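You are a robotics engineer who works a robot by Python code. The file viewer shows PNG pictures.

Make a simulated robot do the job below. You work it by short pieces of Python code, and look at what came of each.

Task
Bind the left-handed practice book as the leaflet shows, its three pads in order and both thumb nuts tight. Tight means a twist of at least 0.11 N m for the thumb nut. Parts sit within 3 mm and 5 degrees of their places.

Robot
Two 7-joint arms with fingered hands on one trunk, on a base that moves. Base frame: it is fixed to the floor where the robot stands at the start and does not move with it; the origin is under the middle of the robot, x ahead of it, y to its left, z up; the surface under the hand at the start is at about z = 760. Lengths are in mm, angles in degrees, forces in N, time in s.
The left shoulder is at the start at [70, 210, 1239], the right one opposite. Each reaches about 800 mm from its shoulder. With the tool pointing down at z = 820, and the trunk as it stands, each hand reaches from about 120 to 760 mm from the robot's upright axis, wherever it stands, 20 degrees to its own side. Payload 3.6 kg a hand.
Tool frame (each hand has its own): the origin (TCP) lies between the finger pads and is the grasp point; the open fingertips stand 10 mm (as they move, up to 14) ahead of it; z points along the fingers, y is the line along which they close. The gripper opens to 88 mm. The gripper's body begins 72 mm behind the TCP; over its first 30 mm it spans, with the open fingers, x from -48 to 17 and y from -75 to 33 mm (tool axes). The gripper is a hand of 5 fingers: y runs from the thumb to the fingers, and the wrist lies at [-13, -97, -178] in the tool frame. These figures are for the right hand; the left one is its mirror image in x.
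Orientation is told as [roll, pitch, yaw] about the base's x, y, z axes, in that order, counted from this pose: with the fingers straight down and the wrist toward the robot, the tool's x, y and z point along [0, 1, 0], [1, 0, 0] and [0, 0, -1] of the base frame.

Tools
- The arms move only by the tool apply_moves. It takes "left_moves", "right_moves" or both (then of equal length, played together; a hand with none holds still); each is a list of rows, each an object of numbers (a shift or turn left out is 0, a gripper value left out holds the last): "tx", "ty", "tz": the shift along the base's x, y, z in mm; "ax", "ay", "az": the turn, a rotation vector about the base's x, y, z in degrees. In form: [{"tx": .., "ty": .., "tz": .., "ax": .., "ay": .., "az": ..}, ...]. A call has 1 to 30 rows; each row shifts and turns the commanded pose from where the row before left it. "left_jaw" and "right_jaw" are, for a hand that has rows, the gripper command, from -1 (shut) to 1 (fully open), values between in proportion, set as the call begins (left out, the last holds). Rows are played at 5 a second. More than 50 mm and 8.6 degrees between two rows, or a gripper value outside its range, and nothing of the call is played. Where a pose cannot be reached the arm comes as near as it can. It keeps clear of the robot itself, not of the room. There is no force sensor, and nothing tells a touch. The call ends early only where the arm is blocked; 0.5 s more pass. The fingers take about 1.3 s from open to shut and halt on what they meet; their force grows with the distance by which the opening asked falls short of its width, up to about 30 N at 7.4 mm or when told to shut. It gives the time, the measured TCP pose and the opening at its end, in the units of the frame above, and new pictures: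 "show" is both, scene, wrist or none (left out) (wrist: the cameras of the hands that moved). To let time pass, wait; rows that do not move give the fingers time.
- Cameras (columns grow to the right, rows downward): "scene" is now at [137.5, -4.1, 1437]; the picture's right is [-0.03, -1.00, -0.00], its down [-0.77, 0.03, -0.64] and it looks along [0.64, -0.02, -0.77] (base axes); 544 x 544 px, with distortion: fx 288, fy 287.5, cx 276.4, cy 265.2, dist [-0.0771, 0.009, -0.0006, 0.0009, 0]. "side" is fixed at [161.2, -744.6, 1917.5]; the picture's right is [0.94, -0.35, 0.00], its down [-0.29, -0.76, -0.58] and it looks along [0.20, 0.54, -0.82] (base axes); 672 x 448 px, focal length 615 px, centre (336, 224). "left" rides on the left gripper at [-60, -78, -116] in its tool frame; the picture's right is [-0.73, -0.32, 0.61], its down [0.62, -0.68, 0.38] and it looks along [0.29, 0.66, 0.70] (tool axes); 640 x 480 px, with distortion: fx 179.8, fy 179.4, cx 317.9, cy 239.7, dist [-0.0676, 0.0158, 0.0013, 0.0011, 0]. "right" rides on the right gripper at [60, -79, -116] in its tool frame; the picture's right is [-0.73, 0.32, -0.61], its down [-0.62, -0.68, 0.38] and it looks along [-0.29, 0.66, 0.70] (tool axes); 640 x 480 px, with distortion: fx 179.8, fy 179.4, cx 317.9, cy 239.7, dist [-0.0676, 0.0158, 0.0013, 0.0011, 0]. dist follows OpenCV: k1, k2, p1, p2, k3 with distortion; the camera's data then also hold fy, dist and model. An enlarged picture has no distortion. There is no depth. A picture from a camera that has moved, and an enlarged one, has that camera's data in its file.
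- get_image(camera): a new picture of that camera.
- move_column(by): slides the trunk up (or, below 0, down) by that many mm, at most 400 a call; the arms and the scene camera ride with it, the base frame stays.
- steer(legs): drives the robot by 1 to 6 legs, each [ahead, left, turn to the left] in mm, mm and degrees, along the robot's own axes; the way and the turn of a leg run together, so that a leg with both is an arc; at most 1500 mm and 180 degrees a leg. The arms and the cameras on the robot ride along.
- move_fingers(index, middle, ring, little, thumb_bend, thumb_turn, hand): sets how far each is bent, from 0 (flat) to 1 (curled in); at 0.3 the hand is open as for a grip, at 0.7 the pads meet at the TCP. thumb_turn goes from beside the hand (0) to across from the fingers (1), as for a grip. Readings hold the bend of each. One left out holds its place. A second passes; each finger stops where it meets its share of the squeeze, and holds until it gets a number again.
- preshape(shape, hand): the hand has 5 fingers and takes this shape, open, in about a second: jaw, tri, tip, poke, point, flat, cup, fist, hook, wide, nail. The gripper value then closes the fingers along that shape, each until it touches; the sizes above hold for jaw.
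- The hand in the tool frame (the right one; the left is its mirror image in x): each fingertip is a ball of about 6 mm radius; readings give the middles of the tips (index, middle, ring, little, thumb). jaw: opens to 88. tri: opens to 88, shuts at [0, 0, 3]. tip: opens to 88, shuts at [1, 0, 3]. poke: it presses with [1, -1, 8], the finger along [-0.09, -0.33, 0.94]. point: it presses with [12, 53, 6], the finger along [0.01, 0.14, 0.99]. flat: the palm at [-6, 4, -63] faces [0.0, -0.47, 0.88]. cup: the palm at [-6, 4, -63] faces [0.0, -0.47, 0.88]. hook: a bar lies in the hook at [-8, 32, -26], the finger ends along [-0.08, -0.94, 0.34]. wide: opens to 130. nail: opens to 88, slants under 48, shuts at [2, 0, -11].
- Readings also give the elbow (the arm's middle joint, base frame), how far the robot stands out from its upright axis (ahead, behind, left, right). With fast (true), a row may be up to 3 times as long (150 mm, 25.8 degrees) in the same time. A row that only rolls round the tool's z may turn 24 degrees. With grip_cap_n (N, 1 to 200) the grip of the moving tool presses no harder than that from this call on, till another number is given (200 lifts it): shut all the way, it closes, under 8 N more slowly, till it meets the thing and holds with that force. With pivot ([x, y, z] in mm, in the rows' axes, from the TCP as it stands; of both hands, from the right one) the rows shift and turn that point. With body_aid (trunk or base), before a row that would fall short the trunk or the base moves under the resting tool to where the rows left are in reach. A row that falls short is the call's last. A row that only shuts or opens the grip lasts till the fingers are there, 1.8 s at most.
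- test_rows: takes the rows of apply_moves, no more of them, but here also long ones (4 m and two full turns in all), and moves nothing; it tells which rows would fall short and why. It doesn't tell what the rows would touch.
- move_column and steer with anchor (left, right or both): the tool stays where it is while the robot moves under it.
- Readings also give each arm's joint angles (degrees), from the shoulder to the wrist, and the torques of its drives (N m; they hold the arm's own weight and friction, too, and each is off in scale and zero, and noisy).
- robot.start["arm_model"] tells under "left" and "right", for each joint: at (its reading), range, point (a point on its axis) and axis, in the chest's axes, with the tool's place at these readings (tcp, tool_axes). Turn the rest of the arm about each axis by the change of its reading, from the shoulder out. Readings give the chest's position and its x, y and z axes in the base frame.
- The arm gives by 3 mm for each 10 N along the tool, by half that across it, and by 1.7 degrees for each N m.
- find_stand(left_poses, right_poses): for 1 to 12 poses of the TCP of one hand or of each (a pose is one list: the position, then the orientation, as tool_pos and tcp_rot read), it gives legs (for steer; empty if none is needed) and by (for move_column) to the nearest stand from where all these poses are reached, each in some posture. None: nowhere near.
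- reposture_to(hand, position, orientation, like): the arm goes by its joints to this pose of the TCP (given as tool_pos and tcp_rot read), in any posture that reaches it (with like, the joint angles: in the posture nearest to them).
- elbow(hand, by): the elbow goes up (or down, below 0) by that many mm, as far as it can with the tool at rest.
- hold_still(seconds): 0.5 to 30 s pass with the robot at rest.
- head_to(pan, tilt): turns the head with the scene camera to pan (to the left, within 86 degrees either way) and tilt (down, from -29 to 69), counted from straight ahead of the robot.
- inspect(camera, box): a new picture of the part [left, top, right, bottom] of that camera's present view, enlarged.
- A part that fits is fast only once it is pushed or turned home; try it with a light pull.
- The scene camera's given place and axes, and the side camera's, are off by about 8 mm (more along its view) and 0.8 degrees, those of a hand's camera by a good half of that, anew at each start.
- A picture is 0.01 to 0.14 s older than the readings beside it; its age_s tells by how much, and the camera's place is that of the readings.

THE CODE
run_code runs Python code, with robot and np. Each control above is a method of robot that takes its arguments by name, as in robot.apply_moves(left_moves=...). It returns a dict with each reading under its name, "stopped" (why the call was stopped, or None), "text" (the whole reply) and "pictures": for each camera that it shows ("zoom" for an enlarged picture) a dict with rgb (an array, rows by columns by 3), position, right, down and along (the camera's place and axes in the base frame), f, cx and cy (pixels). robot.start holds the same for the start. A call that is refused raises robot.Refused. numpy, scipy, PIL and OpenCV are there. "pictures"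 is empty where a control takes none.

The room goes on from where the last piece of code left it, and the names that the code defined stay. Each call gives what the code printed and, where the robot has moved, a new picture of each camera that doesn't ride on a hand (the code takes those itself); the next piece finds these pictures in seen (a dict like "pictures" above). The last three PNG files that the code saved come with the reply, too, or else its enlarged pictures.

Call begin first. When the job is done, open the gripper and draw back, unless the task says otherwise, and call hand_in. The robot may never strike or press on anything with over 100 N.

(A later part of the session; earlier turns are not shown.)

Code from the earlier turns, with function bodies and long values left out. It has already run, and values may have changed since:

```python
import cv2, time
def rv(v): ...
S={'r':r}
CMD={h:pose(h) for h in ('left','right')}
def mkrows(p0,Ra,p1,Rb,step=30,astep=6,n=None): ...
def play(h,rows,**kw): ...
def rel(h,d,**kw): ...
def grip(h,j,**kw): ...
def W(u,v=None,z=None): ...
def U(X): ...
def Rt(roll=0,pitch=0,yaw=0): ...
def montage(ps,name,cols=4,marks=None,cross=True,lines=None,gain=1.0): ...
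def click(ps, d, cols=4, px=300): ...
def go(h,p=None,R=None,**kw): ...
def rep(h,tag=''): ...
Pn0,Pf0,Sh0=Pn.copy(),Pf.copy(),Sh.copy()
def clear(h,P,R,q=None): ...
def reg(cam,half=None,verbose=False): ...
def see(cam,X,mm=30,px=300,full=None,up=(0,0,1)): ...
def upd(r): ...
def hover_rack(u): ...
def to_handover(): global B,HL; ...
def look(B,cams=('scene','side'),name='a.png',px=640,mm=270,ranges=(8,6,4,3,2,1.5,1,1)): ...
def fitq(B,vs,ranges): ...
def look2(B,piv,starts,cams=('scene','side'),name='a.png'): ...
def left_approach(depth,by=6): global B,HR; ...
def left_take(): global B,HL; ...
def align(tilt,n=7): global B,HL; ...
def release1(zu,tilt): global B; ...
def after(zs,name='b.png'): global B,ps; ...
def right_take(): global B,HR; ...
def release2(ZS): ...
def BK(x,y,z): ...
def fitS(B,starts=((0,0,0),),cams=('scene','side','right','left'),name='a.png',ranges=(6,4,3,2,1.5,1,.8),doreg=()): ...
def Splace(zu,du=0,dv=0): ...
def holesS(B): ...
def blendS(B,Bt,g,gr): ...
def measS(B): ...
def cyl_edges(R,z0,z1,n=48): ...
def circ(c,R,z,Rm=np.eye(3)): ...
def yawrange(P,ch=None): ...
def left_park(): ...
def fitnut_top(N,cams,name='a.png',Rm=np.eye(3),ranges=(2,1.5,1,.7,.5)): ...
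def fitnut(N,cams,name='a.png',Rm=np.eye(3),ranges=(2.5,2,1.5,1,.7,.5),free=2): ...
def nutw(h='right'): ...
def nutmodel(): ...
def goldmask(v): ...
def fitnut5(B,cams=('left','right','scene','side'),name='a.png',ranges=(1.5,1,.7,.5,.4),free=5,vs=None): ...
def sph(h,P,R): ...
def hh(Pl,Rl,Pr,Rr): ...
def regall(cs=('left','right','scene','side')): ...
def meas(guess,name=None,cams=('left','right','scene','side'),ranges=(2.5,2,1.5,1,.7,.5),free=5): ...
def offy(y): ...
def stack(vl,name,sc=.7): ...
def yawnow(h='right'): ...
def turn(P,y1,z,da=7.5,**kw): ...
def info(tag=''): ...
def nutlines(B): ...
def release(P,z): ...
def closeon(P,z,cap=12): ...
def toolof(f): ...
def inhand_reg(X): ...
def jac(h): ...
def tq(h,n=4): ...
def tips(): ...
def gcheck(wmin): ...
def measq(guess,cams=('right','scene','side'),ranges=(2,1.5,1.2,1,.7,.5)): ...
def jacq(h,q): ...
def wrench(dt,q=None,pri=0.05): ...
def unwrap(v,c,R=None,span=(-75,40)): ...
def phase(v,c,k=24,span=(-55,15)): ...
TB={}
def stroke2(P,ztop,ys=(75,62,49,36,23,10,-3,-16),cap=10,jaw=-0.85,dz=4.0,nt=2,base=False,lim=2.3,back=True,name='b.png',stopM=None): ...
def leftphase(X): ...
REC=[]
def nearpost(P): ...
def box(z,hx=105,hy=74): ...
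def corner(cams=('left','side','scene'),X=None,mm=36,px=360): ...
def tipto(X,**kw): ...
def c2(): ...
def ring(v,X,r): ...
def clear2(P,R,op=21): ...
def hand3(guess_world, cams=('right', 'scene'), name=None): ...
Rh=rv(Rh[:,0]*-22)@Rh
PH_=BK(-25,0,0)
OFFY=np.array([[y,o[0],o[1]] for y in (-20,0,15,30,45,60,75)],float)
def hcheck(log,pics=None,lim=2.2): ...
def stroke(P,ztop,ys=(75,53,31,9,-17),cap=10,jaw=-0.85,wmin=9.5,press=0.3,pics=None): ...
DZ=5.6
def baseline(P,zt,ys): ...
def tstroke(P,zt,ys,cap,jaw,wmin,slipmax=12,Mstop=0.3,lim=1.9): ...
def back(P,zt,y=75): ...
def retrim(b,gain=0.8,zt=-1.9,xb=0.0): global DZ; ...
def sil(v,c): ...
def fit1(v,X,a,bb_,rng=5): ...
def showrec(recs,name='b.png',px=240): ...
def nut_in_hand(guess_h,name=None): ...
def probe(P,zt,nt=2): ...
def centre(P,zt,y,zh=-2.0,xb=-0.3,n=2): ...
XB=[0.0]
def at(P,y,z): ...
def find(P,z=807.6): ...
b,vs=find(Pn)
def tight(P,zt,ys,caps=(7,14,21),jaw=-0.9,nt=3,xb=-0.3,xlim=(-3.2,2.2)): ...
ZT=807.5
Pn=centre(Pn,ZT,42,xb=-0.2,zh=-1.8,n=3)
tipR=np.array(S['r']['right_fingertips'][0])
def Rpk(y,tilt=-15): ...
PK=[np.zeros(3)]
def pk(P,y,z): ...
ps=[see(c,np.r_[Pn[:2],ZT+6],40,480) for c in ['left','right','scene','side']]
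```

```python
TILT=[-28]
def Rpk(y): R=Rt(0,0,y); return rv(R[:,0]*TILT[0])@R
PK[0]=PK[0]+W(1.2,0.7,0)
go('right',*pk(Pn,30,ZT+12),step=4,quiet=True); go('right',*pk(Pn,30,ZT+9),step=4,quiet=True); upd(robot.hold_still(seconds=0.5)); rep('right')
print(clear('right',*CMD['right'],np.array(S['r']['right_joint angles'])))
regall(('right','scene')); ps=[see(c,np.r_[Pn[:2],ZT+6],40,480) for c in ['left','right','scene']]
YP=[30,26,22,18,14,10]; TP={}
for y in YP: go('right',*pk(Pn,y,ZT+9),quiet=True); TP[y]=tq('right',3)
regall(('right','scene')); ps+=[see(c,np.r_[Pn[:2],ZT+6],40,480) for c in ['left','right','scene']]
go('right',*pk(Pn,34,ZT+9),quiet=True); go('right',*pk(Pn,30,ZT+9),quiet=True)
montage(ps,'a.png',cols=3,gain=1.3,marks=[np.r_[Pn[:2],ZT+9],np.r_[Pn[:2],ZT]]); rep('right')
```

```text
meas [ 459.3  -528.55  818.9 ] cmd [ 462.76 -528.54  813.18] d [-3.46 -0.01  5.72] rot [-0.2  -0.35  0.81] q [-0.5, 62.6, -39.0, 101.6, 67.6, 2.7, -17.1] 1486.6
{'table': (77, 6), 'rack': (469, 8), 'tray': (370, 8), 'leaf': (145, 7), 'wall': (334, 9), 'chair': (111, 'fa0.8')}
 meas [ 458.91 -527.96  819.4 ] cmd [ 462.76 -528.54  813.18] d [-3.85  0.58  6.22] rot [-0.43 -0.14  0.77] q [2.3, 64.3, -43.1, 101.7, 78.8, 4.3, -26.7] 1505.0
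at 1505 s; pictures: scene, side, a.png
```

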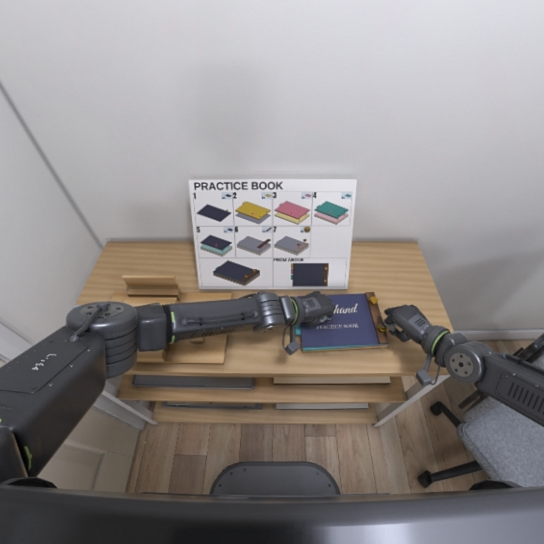

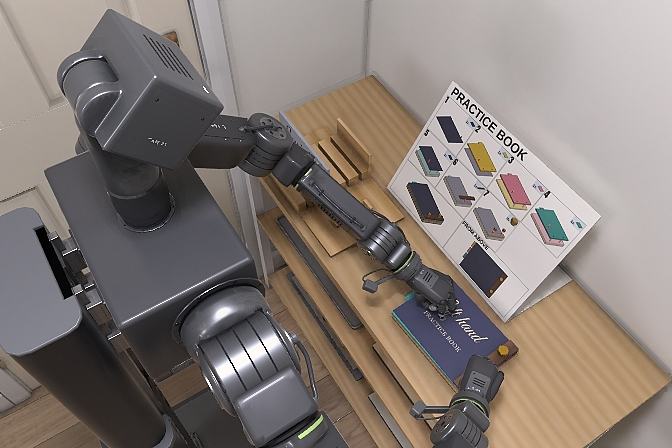

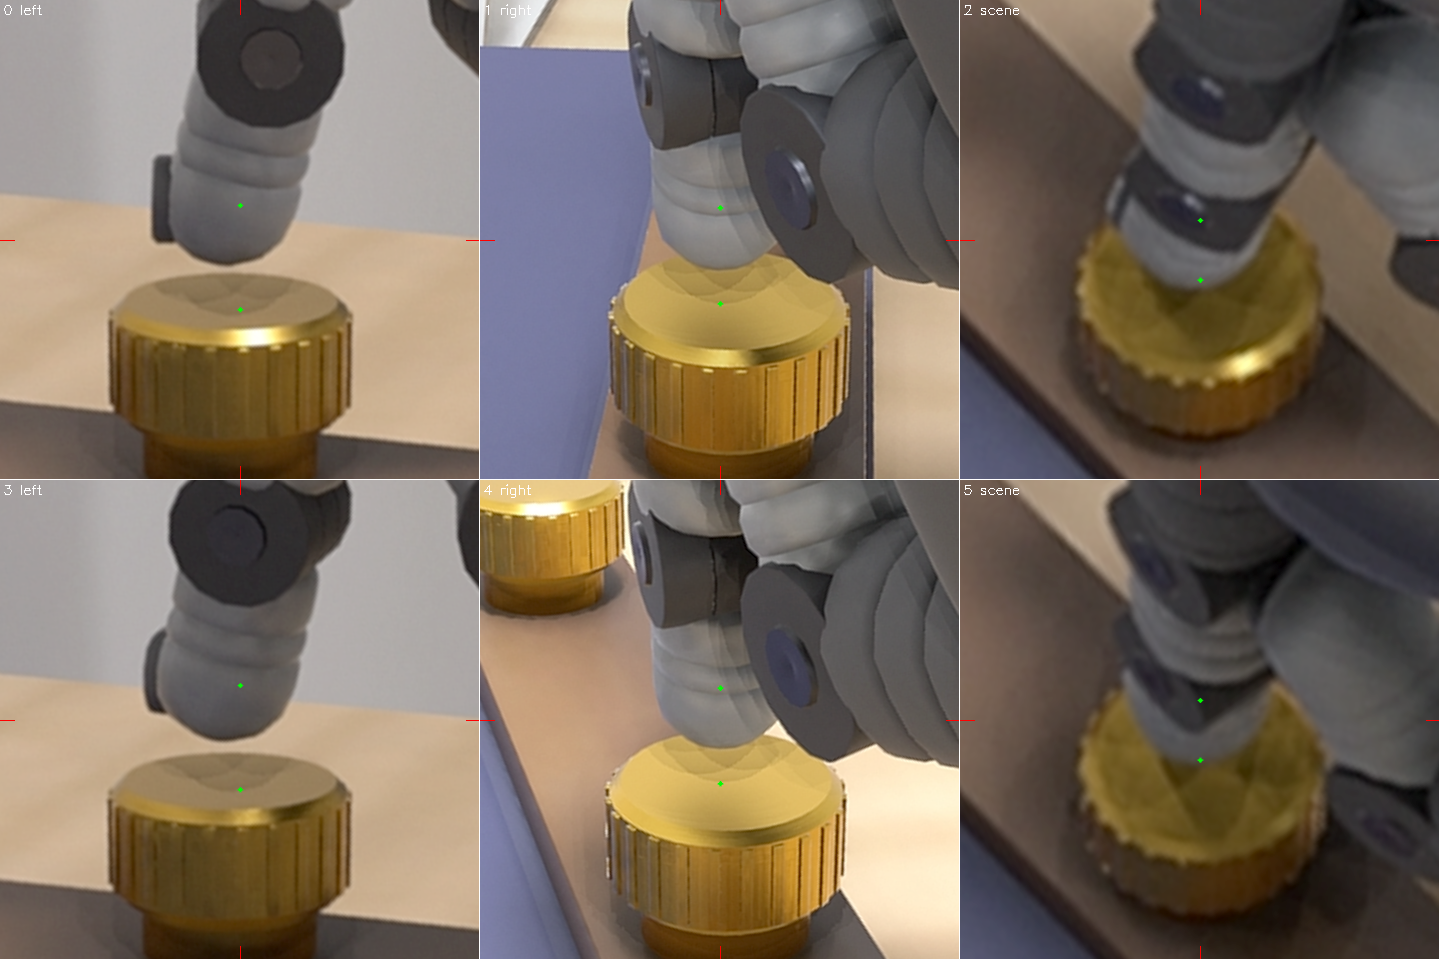

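```python
def lph(P,zt):
    v=see('left',np.r_[P[:2],zt-6],40,480); q,bl=fit1(v,np.r_[P[:2],zt],v['right'],v['down'],rng=3); return phase(v,bl[0],span=(-45,45)),v,bl
def pstep(y,z,nt=3):
    go('right',*pk(Pn,y,z),step=2,astep=4,quiet=True); t=tq('right',nt); w=wrench(t-TP[y]); (ph,s),v,bl=lph(Pn,ZT)
    print(y,round(z-ZT,1),'F',w[:3].round(1),'M',w[3:].round(3),'dt7 %.3f'%(t-TP[y])[6],'ph %.1f s%.1f'%(ph,s),S['r']['right_fingertips'][0]); PV.append(v); return w
PV=[]
for z in (ZT+9,ZT+2,ZT-2,ZT-6): w=pstep(30,z)
if abs(w[2])<45:
    for y in YP[1:]: pstep(y,ZT-6)
pstep(10,ZT+9)
montage([dict(p,rgb=cv2.resize(p['rgb'],(380,380))) for p in PV],'a.png',cols=5,gain=1.4)
```

```text
30 9.0 F [ 0.7 -0.2 -0.3] M [0.02 0.06 0.09] dt7 -0.010 ph 8.3 s0.7 [2.8, -1.6, 2.1]
30 2.0 F [ 1.8 -0.8 -4.2] M [-0.01  0.08  0.07] dt7 -0.123 ph 10.4 s0.3 [2.2, -0.5, 2.8]
30 -2.0 F [  4.    1.1 -11.4] M [0.02 0.05 0.15] dt7 -0.140 ph 8.0 s0.7 [2.0, 1.3, 3.0]
30 -6.0 F [  9.8   2.5 -22.3] M [0.01 0.1  0.15] dt7 -0.290 ph 7.9 s0.7 [0.9, 3.1, 3.3]
26 -6.0 F [-6.7 -5.  -4.2] M [0.02 0.05 0.2 ] dt7 -0.160 ph 4.5 s0.2 [1.9, 1.9, 3.2]
22 -6.0 F [-9.3 -5.4 -2.5] M [ 0.01 -0.02 -0.04] dt7 -0.123 ph 6.0 s0.1 [1.4, -0.7, 3.5]
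18 -6.0 F [-8.3 -4.4 -3.4] M [-0.06  0.   -0.04] dt7 -0.150 ph 9.9 s0.2 [2.3, 0.1, 2.3]
14 -6.0 F [-7.5 -2.9 -2.4] M [-0.04 -0.03 -0.04] dt7 -0.117 ph 5.8 s0.2 [4.8, 0.7, 2.9]
10 -6.0 F [-8.8 -3.7 -1.1] M [-0.   -0.02 -0.02] dt7 -0.127 ph 1.2 s0.1 [2.2, -0.2, 3.2]
10 9.0 F [-0.  -0.2 -0.2] M [ 0.03 -0.02  0.04] dt7 -0.003 ph 4.0 s0.3 [2.1, -2.9, 1.2]
at 1531 s; pictures: scene, side, a.png
```

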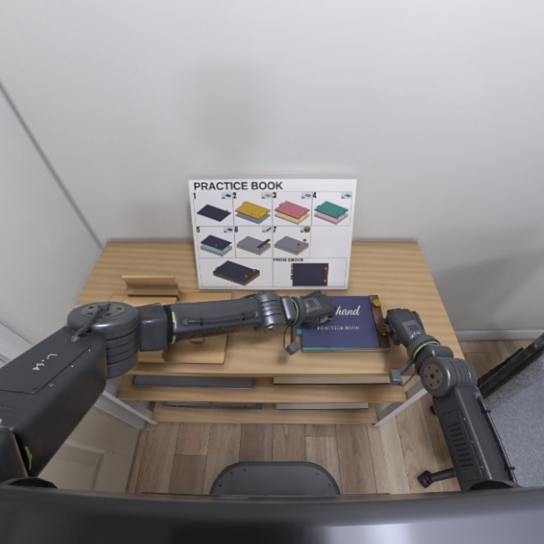

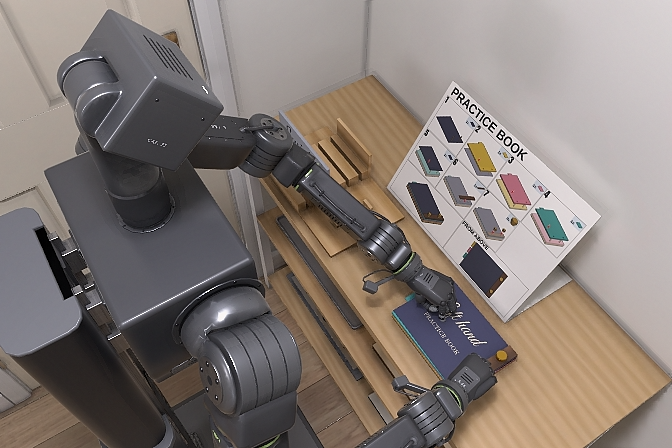

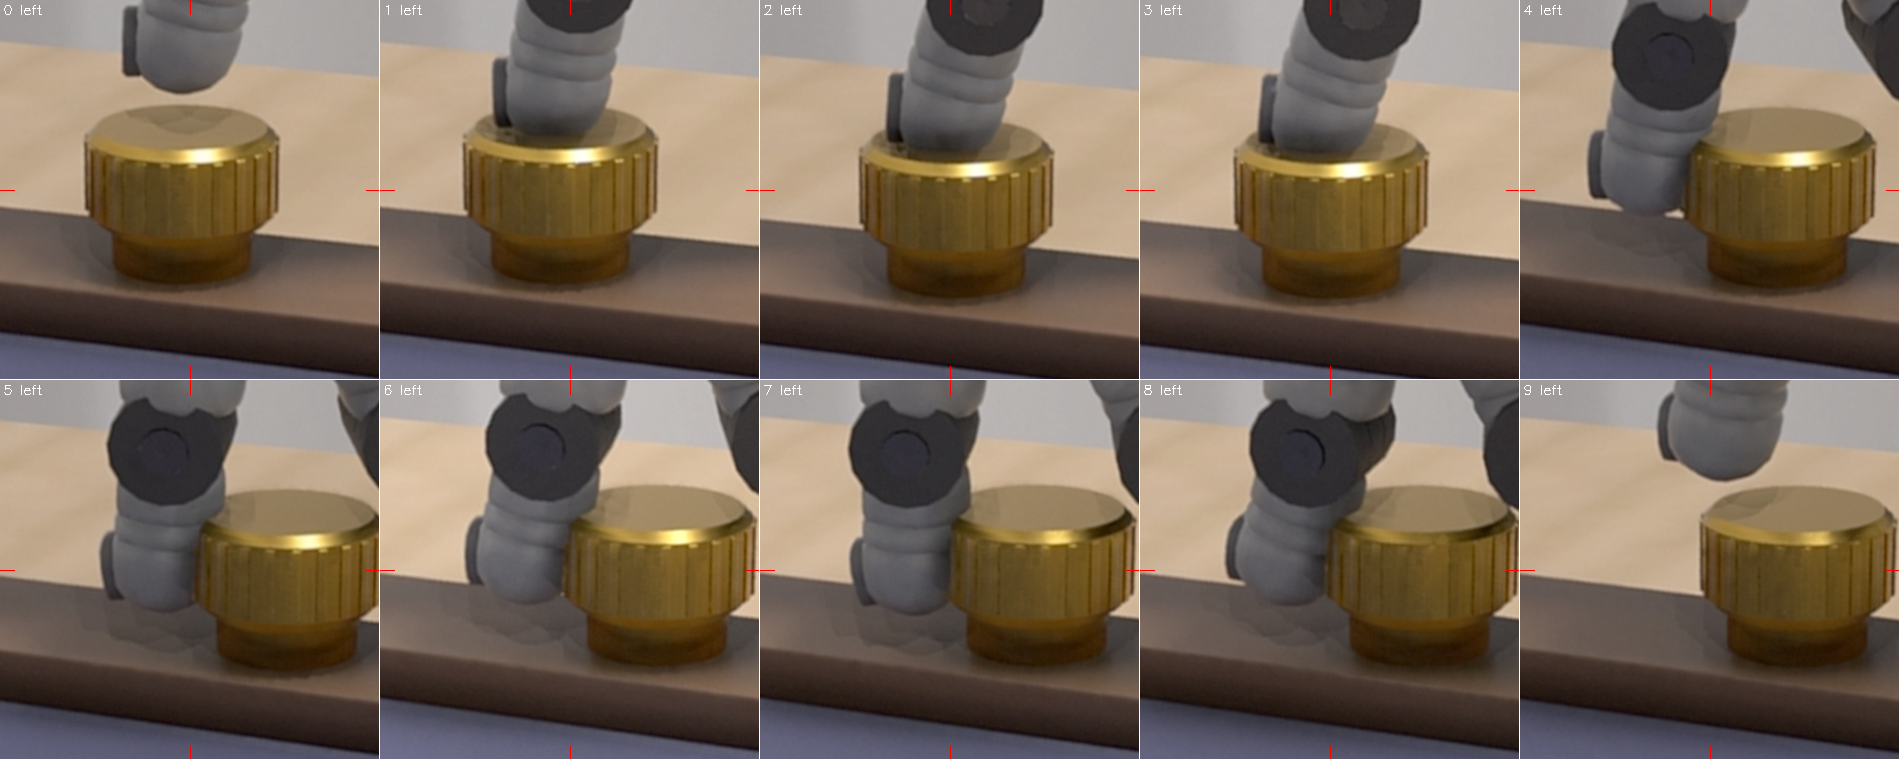

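```python
rel('right',[0,0,25],step=8,quiet=True)
go('right',np.r_[Pn[:2],845]+W(0,-5,0),Rt(0,0,45),step=10,astep=5,quiet=True)
r=upd(robot.preshape(shape='tri',hand='right')); grip('right',-0.25); turn(Pn,75,835,da=8); upd(robot.hold_still(seconds=0.5)); rep('right')
b,vs=find(Pn+W(-8,-1,0)); Pn=np.r_[b[0][:2],802.3]; montage(vs,'a.png',lines=nutlines(b),gain=1.3)
reg('scene'); montage([see('scene',BK(0,0,787),300,800),see('side',BK(0,0,787),300,800)],'b.png'); rep('left'); print(S['r']['left_joint torques'])
```

```text
right width 31.0 bend [0.55, 0.55, 0.95, 0.96, 0.56, 1.0] tips [[6.6, 22.6, 3.4], [-7.5, 21.4, 4.1], [-20.4, -5.4, -46.0], [-31.5, -7.5, -51.6], [0.0, -22.9, 3.5]]
 meas [ 459.   -525.53  841.3 ] cmd [ 461.37 -526.87  835.  ] d [-2.37  1.34  6.3 ] rot [0.15 0.17 0.9 ] q [16.9, 47.6, -24.4, 91.9, 82.5, -71.2, -63.7] 1540.0
[(124, array([ 449.15, -527.79,  807.6 ])), (128, array([ 449.96, -527.82,  807.6 ]))] [ 449.86 -527.74  807.4 ] 257
 meas [ 489.44 -398.15  792.  ] cmd [ 488.65 -398.94  786.5 ] d [0.79 0.79 5.5 ] rot [-0.87  0.21 -0.23] q [52.3, 11.8, -96.2, 70.9, 40.6, -7.3, 18.3] 1540.0
[7.79, 5.04, -0.44, -2.87, -0.36, -2.39, -0.27]
at 1540 s; pictures: scene, side, a.png, b.png
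```

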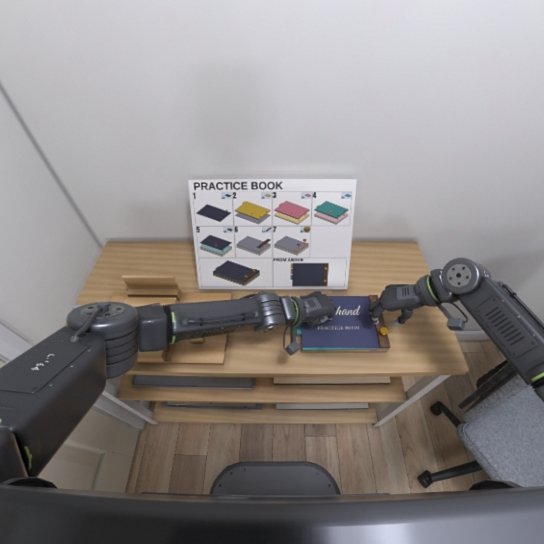

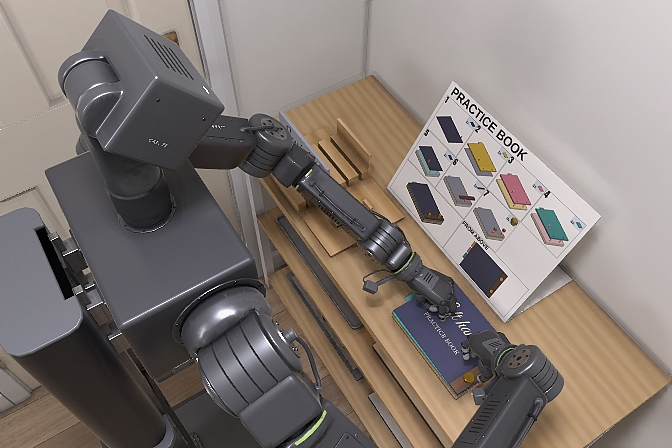

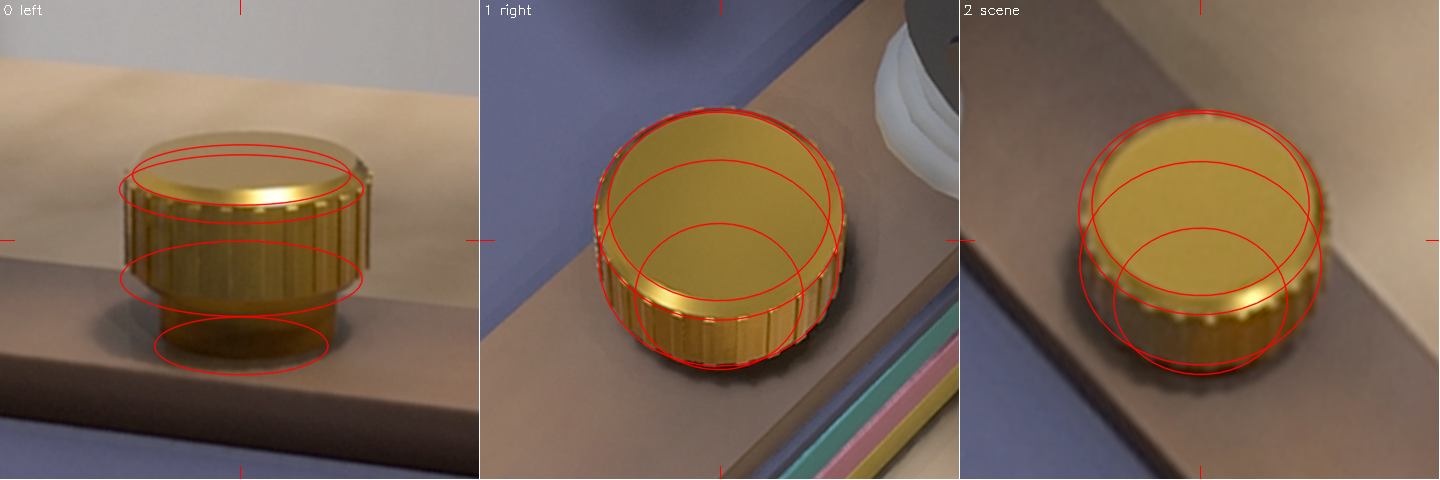

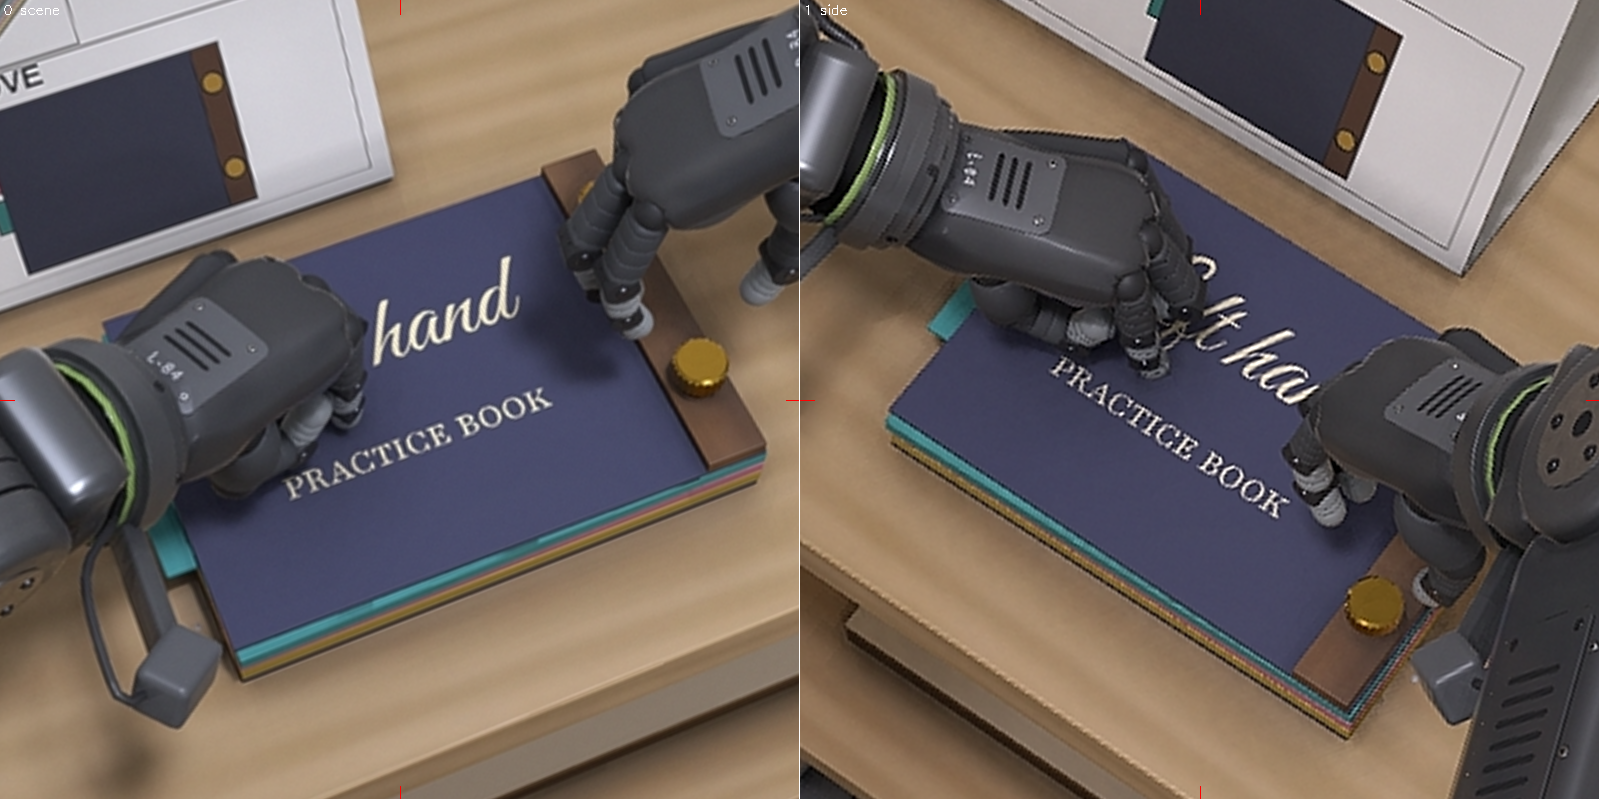

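```python
print(S['r']['right_elbow'],{k:v for k,v in clear('right',*CMD['right'],np.array(S['r']['right_joint angles'])).items()})
turn(Pn,45,ZT-DZ+14,da=8); upd(robot.hold_still(seconds=0.5))
h,q,v,bb=nut_in_hand(np.array([0,0.8,12.])); print(h,q)
Pn=np.r_[Pn[:2],802.3]; go('right',*at(Pn,45,ZT-DZ+3),step=4,quiet=True); DZ-=1.0
Pn=centre(Pn,ZT,45,xb=-0.2,zh=-1.8,n=3)
TB.clear()
for y in (45,39,33,27,21,15): turn(Pn,y,ZT-DZ); TB[y]=tq('right',3); h,q,v,bb=nut_in_hand(np.array([0,0.8,-1.8])); print(y,h.round(1),S['r']['right_joint angles'])
```

```text
[301.6, -643.6, 1040.4] {'table': (94, 7), 'rack': (443, 7), 'tray': (347, 7), 'leaf': (133, 10), 'wall': (316, 4), 'chair': (120, 'fa1.0')}
[ 0.09 -0.15 12.  ] 127.05659999999999
  trim h [ 0.7 -0.5 -1.3] h3 [ 0.7 -0.3 -0.9] DZ 6.5 off75 [-1.9  1.7]
  trim h [-0.3  1.4 -1.6] h3 [-0.2  1.6 -1.4] DZ 6.8 off75 [-2.2  1.4]
  trim h [-0.3  1.4 -1.5] h3 [-0.3  1.6 -1.2] DZ 7.0 off75 [-2.4  1.2]
45 [-0.4  1.2 -1.8] [3.1, 47.5, -19.6, 100.2, 64.3, -52.8, -31.9]
39 [-0.3  0.8 -1.8] [1.2, 46.8, -18.4, 102.4, 58.2, -51.8, -23.3]
33 [ 0.4  0.9 -1.8] [-0.7, 45.5, -16.9, 104.3, 52.2, -51.7, -15.4]
27 [-0.2  1.6 -1.8] [-2.6, 43.6, -15.1, 106.2, 45.3, -52.4, -7.2]
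21 [ 0.3  1.2 -1.8] [-4.1, 41.1, -13.5, 108.0, 38.1, -54.2, 0.4]
15 [-0.1  0.8 -1.8] [-5.2, 38.3, -12.0, 109.3, 31.9, -56.2, 6.6]
at 1560 s; pictures: scene, side, 6159_zoom.png, 6165_zoom.png, 6171_zoom.png
```

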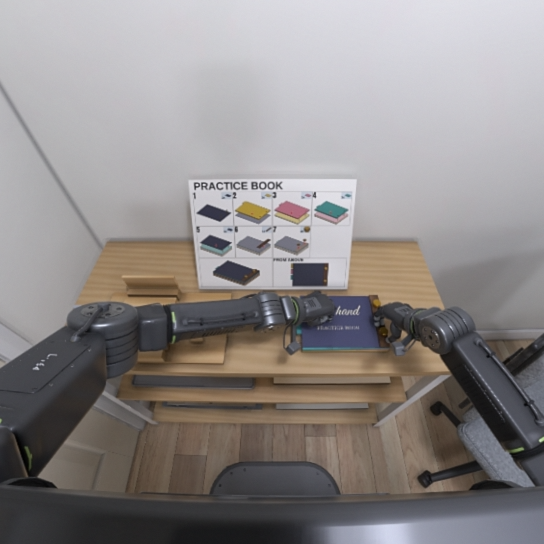

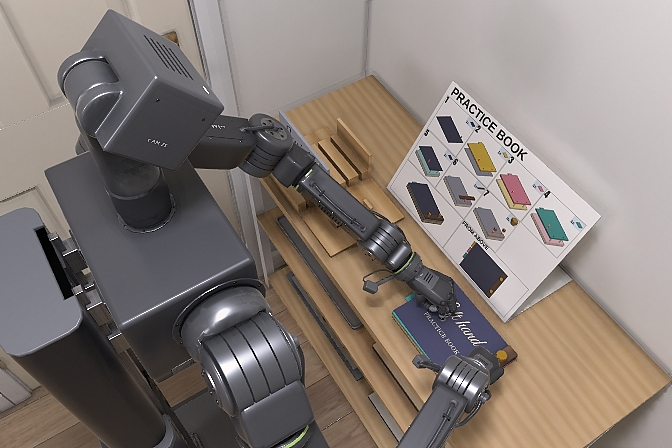

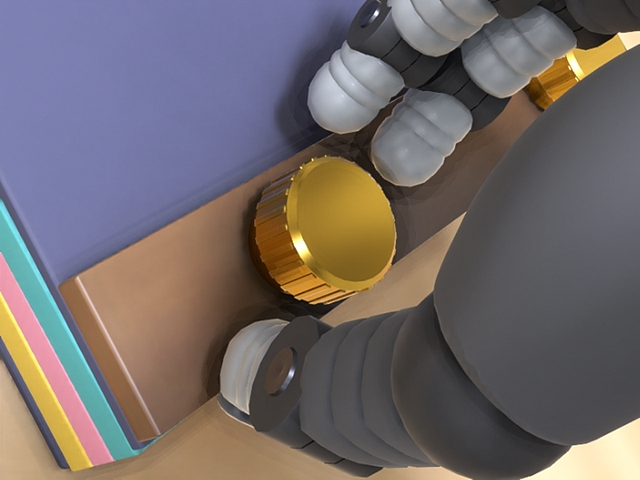

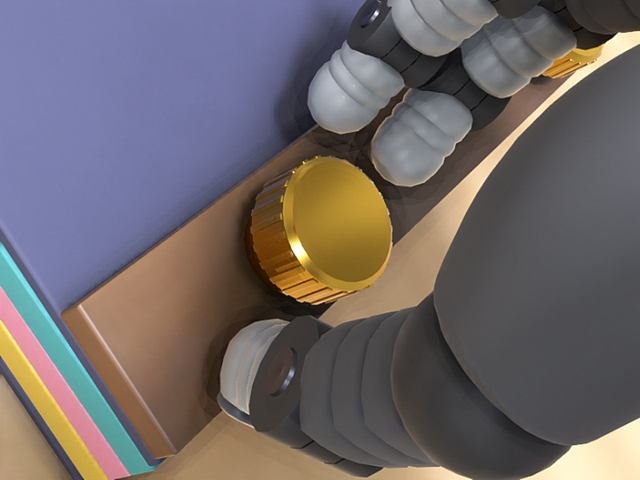

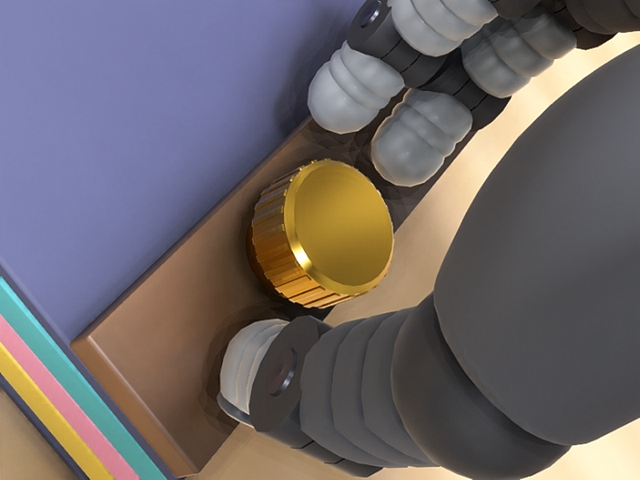

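```python
def yank(P,zt,ys=(45,27),cap=200,jaw=-1.0,xb=-0.6,xlim=(-3.0,1.8)):
    REC.clear(); XB[0]=0; turn(P,ys[0]+4,zt-DZ,da=8); turn(P,ys[0],zt-DZ); h0,w0=probe(P,zt,2)
    if abs(h0[0]+0.2)>0.6 or abs(h0[1]-0.8)>0.9:
        d=U(CMD['right'][1]@[h0[0]+0.2,h0[1]-0.8,0]); OFFY[:,1:]-=d[:2]*.9; REC.clear(); turn(P,ys[0]+4,zt-DZ,da=8); turn(P,ys[0],zt-DZ); h0,w0=probe(P,zt,2)
        if abs(h0[0]+0.2)>0.8 or abs(h0[1]-0.8)>1.1: print('not centred'); return None
    bad=lambda h: h[0]>xlim[1] or h[0]<xlim[0] or S['r']['right_grip_width']<3.5
    im=[]
    try:
        play('right',[dict(tx=0)],right_jaw=jaw,grip_cap_n=7); play('right',[dict(tx=0)]*2,right_jaw=jaw,grip_cap_n=cap); h,w=probe(P,zt,1); XB[0]=xb
        for y in ys[1:]:
            if bad(h): print('off centre'); break
            r=turn(P,y,zt-DZ,da=6); im.append(np.array(r['right_joint torques'])); h,w=probe(P,zt,2)
    finally:
        XB[0]=0; release(P,zt-DZ)
    h,w1=probe(P,zt,3); ph=np.array([r['ph'] for r in REC]); d=(np.diff(ph)+12)%15-12
    print('steps',d.round(1),'net %.1f'%d.sum(),'Mz rel. to open',np.array([r['w'][5]-w1[5] for r in REC[1:-1]]).round(2),'first reading %.2f'%(wrench(im[-1]-REC[-1]['t'])[5] if im else 0)); return d.sum()
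yank(Pn,ZT); showrec(REC,px=380)
```

```text
45.0 w 31.1 h( 0.4,-0.1) q123 ph  5.5 s0.6 F [ 0.1 -0.2  0.3] Mz 0.090 tips [ 7. 23.  3.] [-8. 21.  4.] [  0. -23.   4.]
 45.0 w 31.1 h(-0.9, 0.9) q124 ph  5.0 s0.7 F [ 0.3 -0.1 -0.2] Mz 0.040 tips [ 7. 23.  3.] [-8. 21.  4.] [  0. -23.   4.]
 45.0 w  8.8 h(-1.2, 1.6) q95 ph  5.1 s0.7 F [1.2 0.2 1.5] Mz -0.022 tips [9. 9. 3.] [-7. 11.  3.] [ -2. -13.   2.]
 27.0 w  8.5 h(-0.8,-5.9) q101 ph 11.3 s0.2 F [-3.9 -5.5  3.3] Mz -0.109 tips [ 5.  4. -1.] [-9.  4. -0.] [ 14.  12. -10.]
 27.0 w 40.5 h( 0.2, 0.3) q72 ph  5.4 s0.3 F [ -0.8 -12.5  -9.1] Mz 0.124 tips [ 8. 22.  2.] [-6. 23.  4.] [  1. -16.  -3.]
steps [ 0.1 -8.8 -5.9] net -14.6 Mz rel. to open [-0.15 -0.23] first reading -0.36
at 1579 s; pictures: scene, side, b.png
```

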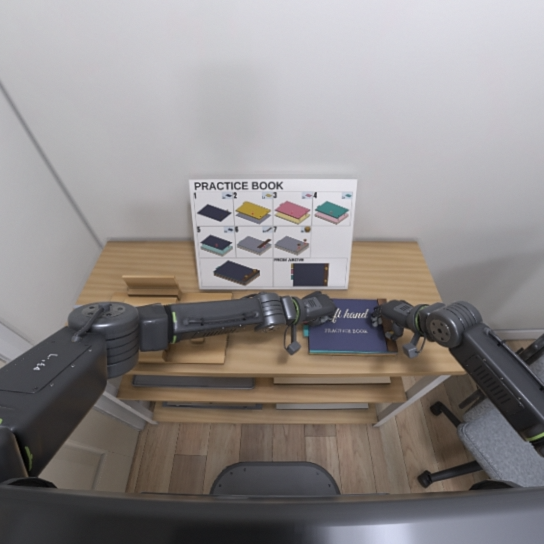

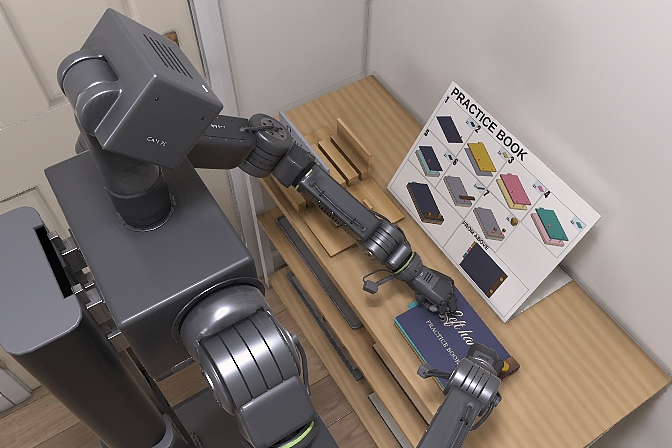

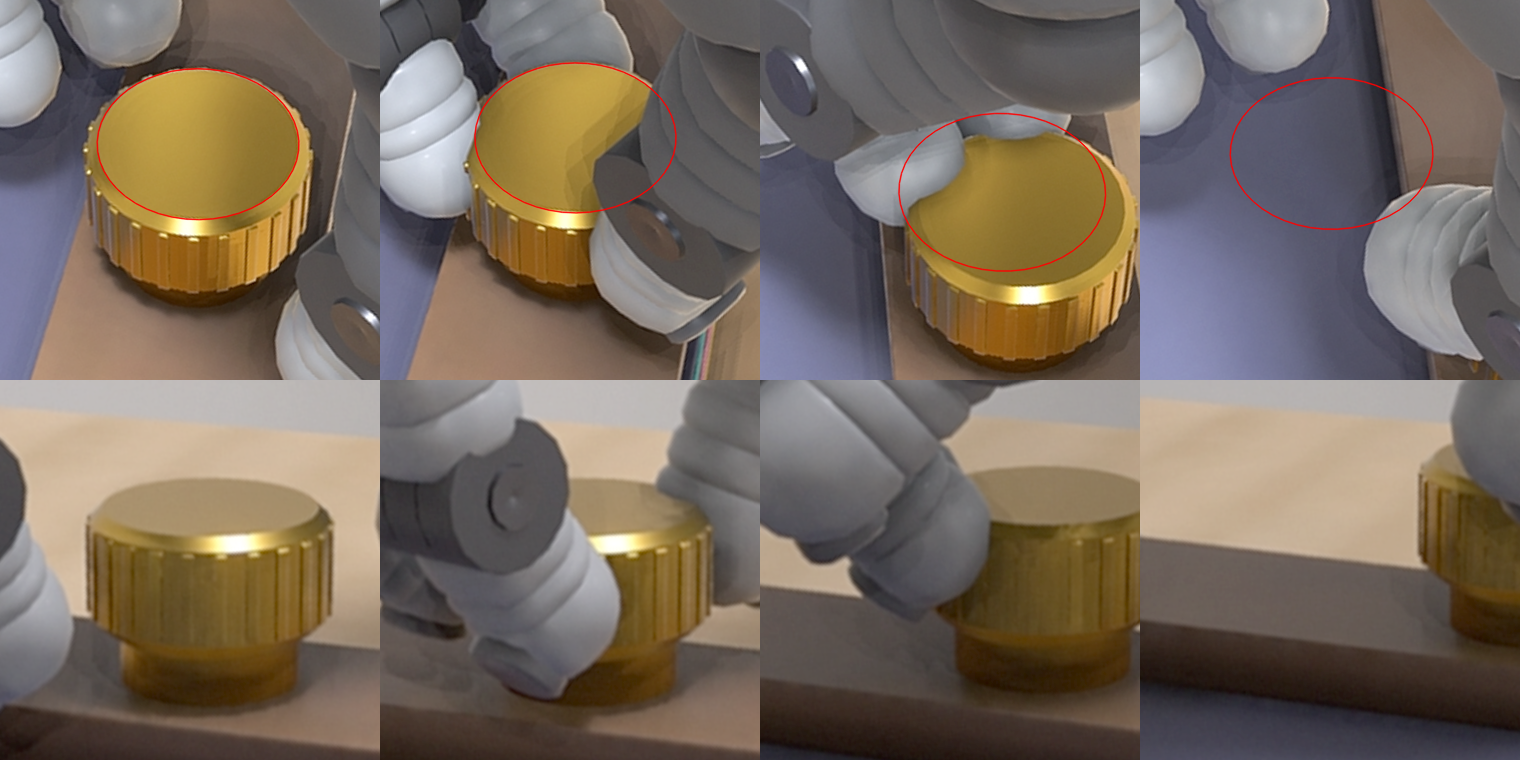

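```python
rel('right',[0,0,32],step=6,quiet=True); upd(robot.hold_still(seconds=0.5)); print(tips())
turn(Pn,70,840,da=8); upd(robot.hold_still(seconds=0.5)); regall(('right','scene','side'))
vs=[see(c,W(478,-540,800),170,480) for c in ['left','right','scene','side']]
montage(vs,'a.png',gain=1.2)
montage([see('scene',BK(0,0,787),340,800),see('side',BK(0,0,787),340,800)],'b.png')
```

```text
(array([ 8. , 21.7,  2.2]), array([-6.4, 23.1,  3.9]), array([  0.5, -23.1,   1.9]))
at 1586 s; pictures: scene, side, a.png, b.png
```

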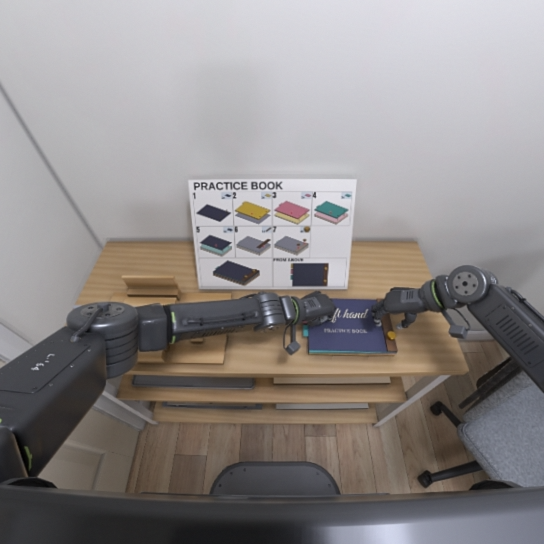

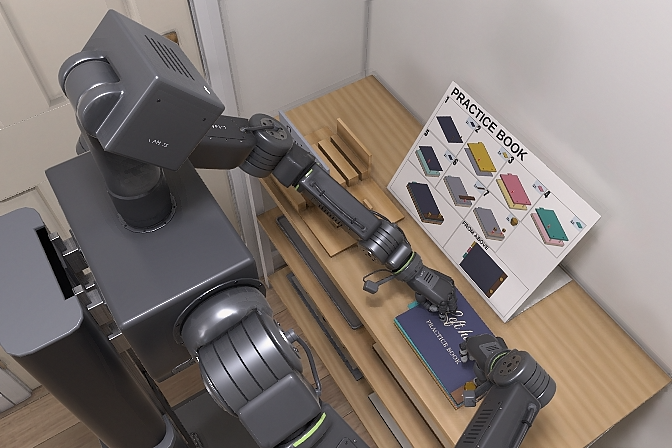

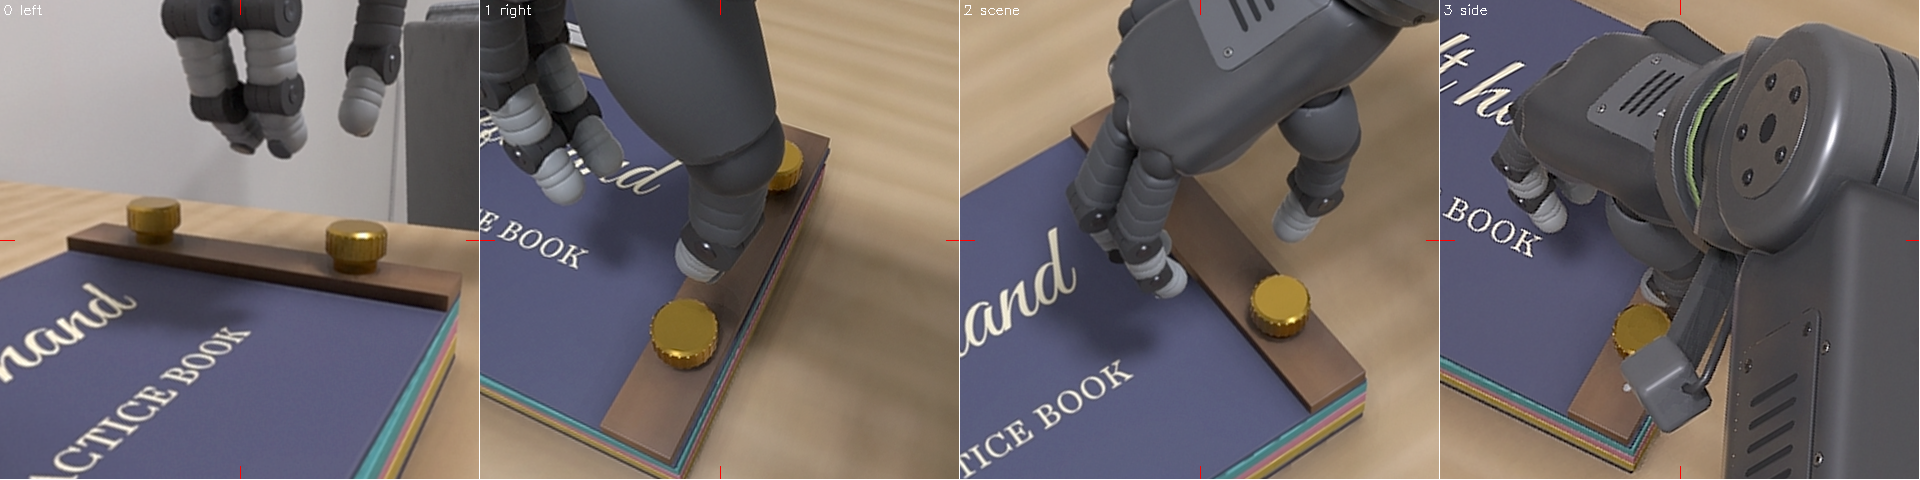

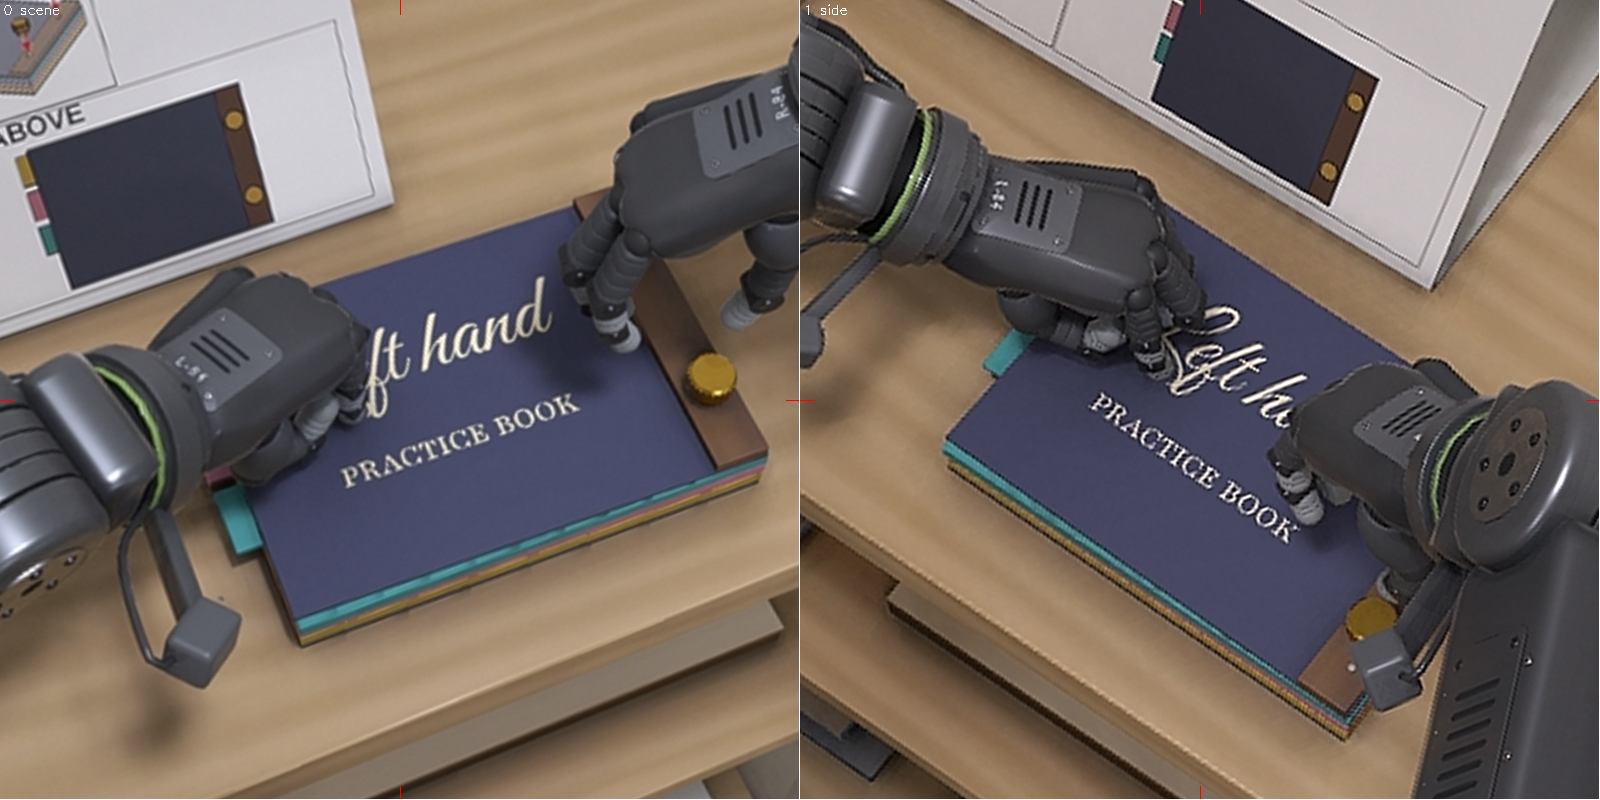

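```python
X=click(vs,[(685,326),(1281,296)],4,480)
go('left',PH_+[0,0,799],Rh,step=2.5,quiet=True); go('left',PH_+[0,0,815]+W(0,15,0),Rh,step=8,quiet=True); upd(robot.hold_still(seconds=0.5))
b,vs=find(X); Pn=np.r_[b[0][:2],802.3]
go('right',*at(Pn,70,830),step=8,quiet=True); turn(Pn,45,ZT-DZ+14,da=8); upd(robot.hold_still(seconds=0.5))
h,q,v,bb=nut_in_hand(np.array([0,0.8,12.])); print(h,q); assert np.abs(h[:2]).max()<3.5
go('right',*at(Pn,45,ZT-DZ+2),step=4,quiet=True)
Pn=centre(Pn,ZT,45,xb=0.0,zh=-1.8,n=3)
REC.clear(); play('right',mkrows(*CMD['right'],*at(Pn,45,ZT-DZ),n=2)); probe(Pn,ZT,1)
play('right',[dict(tx=0)],right_jaw=-0.75,grip_cap_n=6); probe(Pn,ZT,1)
d=(np.r_[Pn0[:2],0]+W(-2,0,0)-np.r_[Pn[:2],0])/4; print(U(d*4))
for i in range(4):
    rel('right',d,step=2.5,quiet=True); Pn=Pn+d; h,w=probe(Pn,ZT,1)
    if abs(h[0])>2.2: print('stop'); break
play('right',[dict(tx=0)]*3,right_jaw=-0.25); probe(Pn,ZT,1)
reg('scene'); montage([see('scene',BK(0,0,787),340,800),see('side',BK(0,0,787),340,800)],'b.png')
```

```text
[ 438.71 -544.68  806.93] err [0.06 0.06]
[(120, array([ 437.97, -544.  ,  807.6 ])), (125, array([ 438.87, -544.08,  807.6 ]))] [ 438.89 -544.06  807.53] 261
[-0.94  1.09 12.  ] 126.96000000000001
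  trim h [-1.3  1.9 -1.4] h3 [-1.2  2.2 -1. ] DZ 7.0 off75 [-2.8  1.5]
  trim h [ 0.2  0.3 -1.2] h3 [ 0.2  0.7 -0.7] DZ 6.9 off75 [-2.5  1.6]
  trim h [ 0.7  0.9 -1.3] h3 [ 0.7  1.3 -0.8] DZ 6.9 off75 [-2.3  1.2]
 45.0 w 33.8 h( 1.2, 0.4) q122 ph 14.7 s0.6 F [-0.  -0.6 -0.4] Mz -0.026 tips [ 8. 22.  2.] [-6. 23.  4.] [  0. -23.   2.]
 45.0 w 14.3 h( 0.6, 0.5) q108 ph 13.3 s0.7 F [-1.  -0.8  0.6] Mz 0.015 tips [ 8. 12.  3.] [-6. 11.  3.] [ -1. -15.   2.]
[26.34 25.83  0.  ]
 45.0 w 14.1 h( 0.4,-0.4) q102 ph  0.4 s0.7 F [1.3 1.9 0.7] Mz -0.034 tips [ 7. 12.  4.] [-8. 11.  2.] [  0. -14.   3.]
 45.0 w 14.1 h( 0.4,-0.4) q102 ph  1.0 s0.7 F [1.7 2.4 0.9] Mz -0.009 tips [ 6. 13.  3.] [-8. 11.  2.] [  0. -14.   3.]
 45.0 w 13.7 h( 0.4,-0.4) q103 ph  1.1 s0.7 F [2.  1.2 0.6] Mz -0.040 tips [ 7. 12.  3.] [-8. 10.  3.] [ -0. -14.   2.]
 45.0 w 14.9 h( 0.3,-0.3) q106 ph  2.6 s0.7 F [1.6 2.3 1. ] Mz -0.012 tips [ 7. 12.  3.] [-8. 10.  3.] [ -0. -14.   2.]
 45.0 w 33.0 h( 0.5,-0.7) q123 ph  3.0 s0.7 F [ 0.1 -0.2  0.5] Mz -0.032 tips [ 7. 22.  3.] [-7. 23.  3.] [ -0. -23.   3.]
at 1609 s; pictures: scene, side, b.png
```

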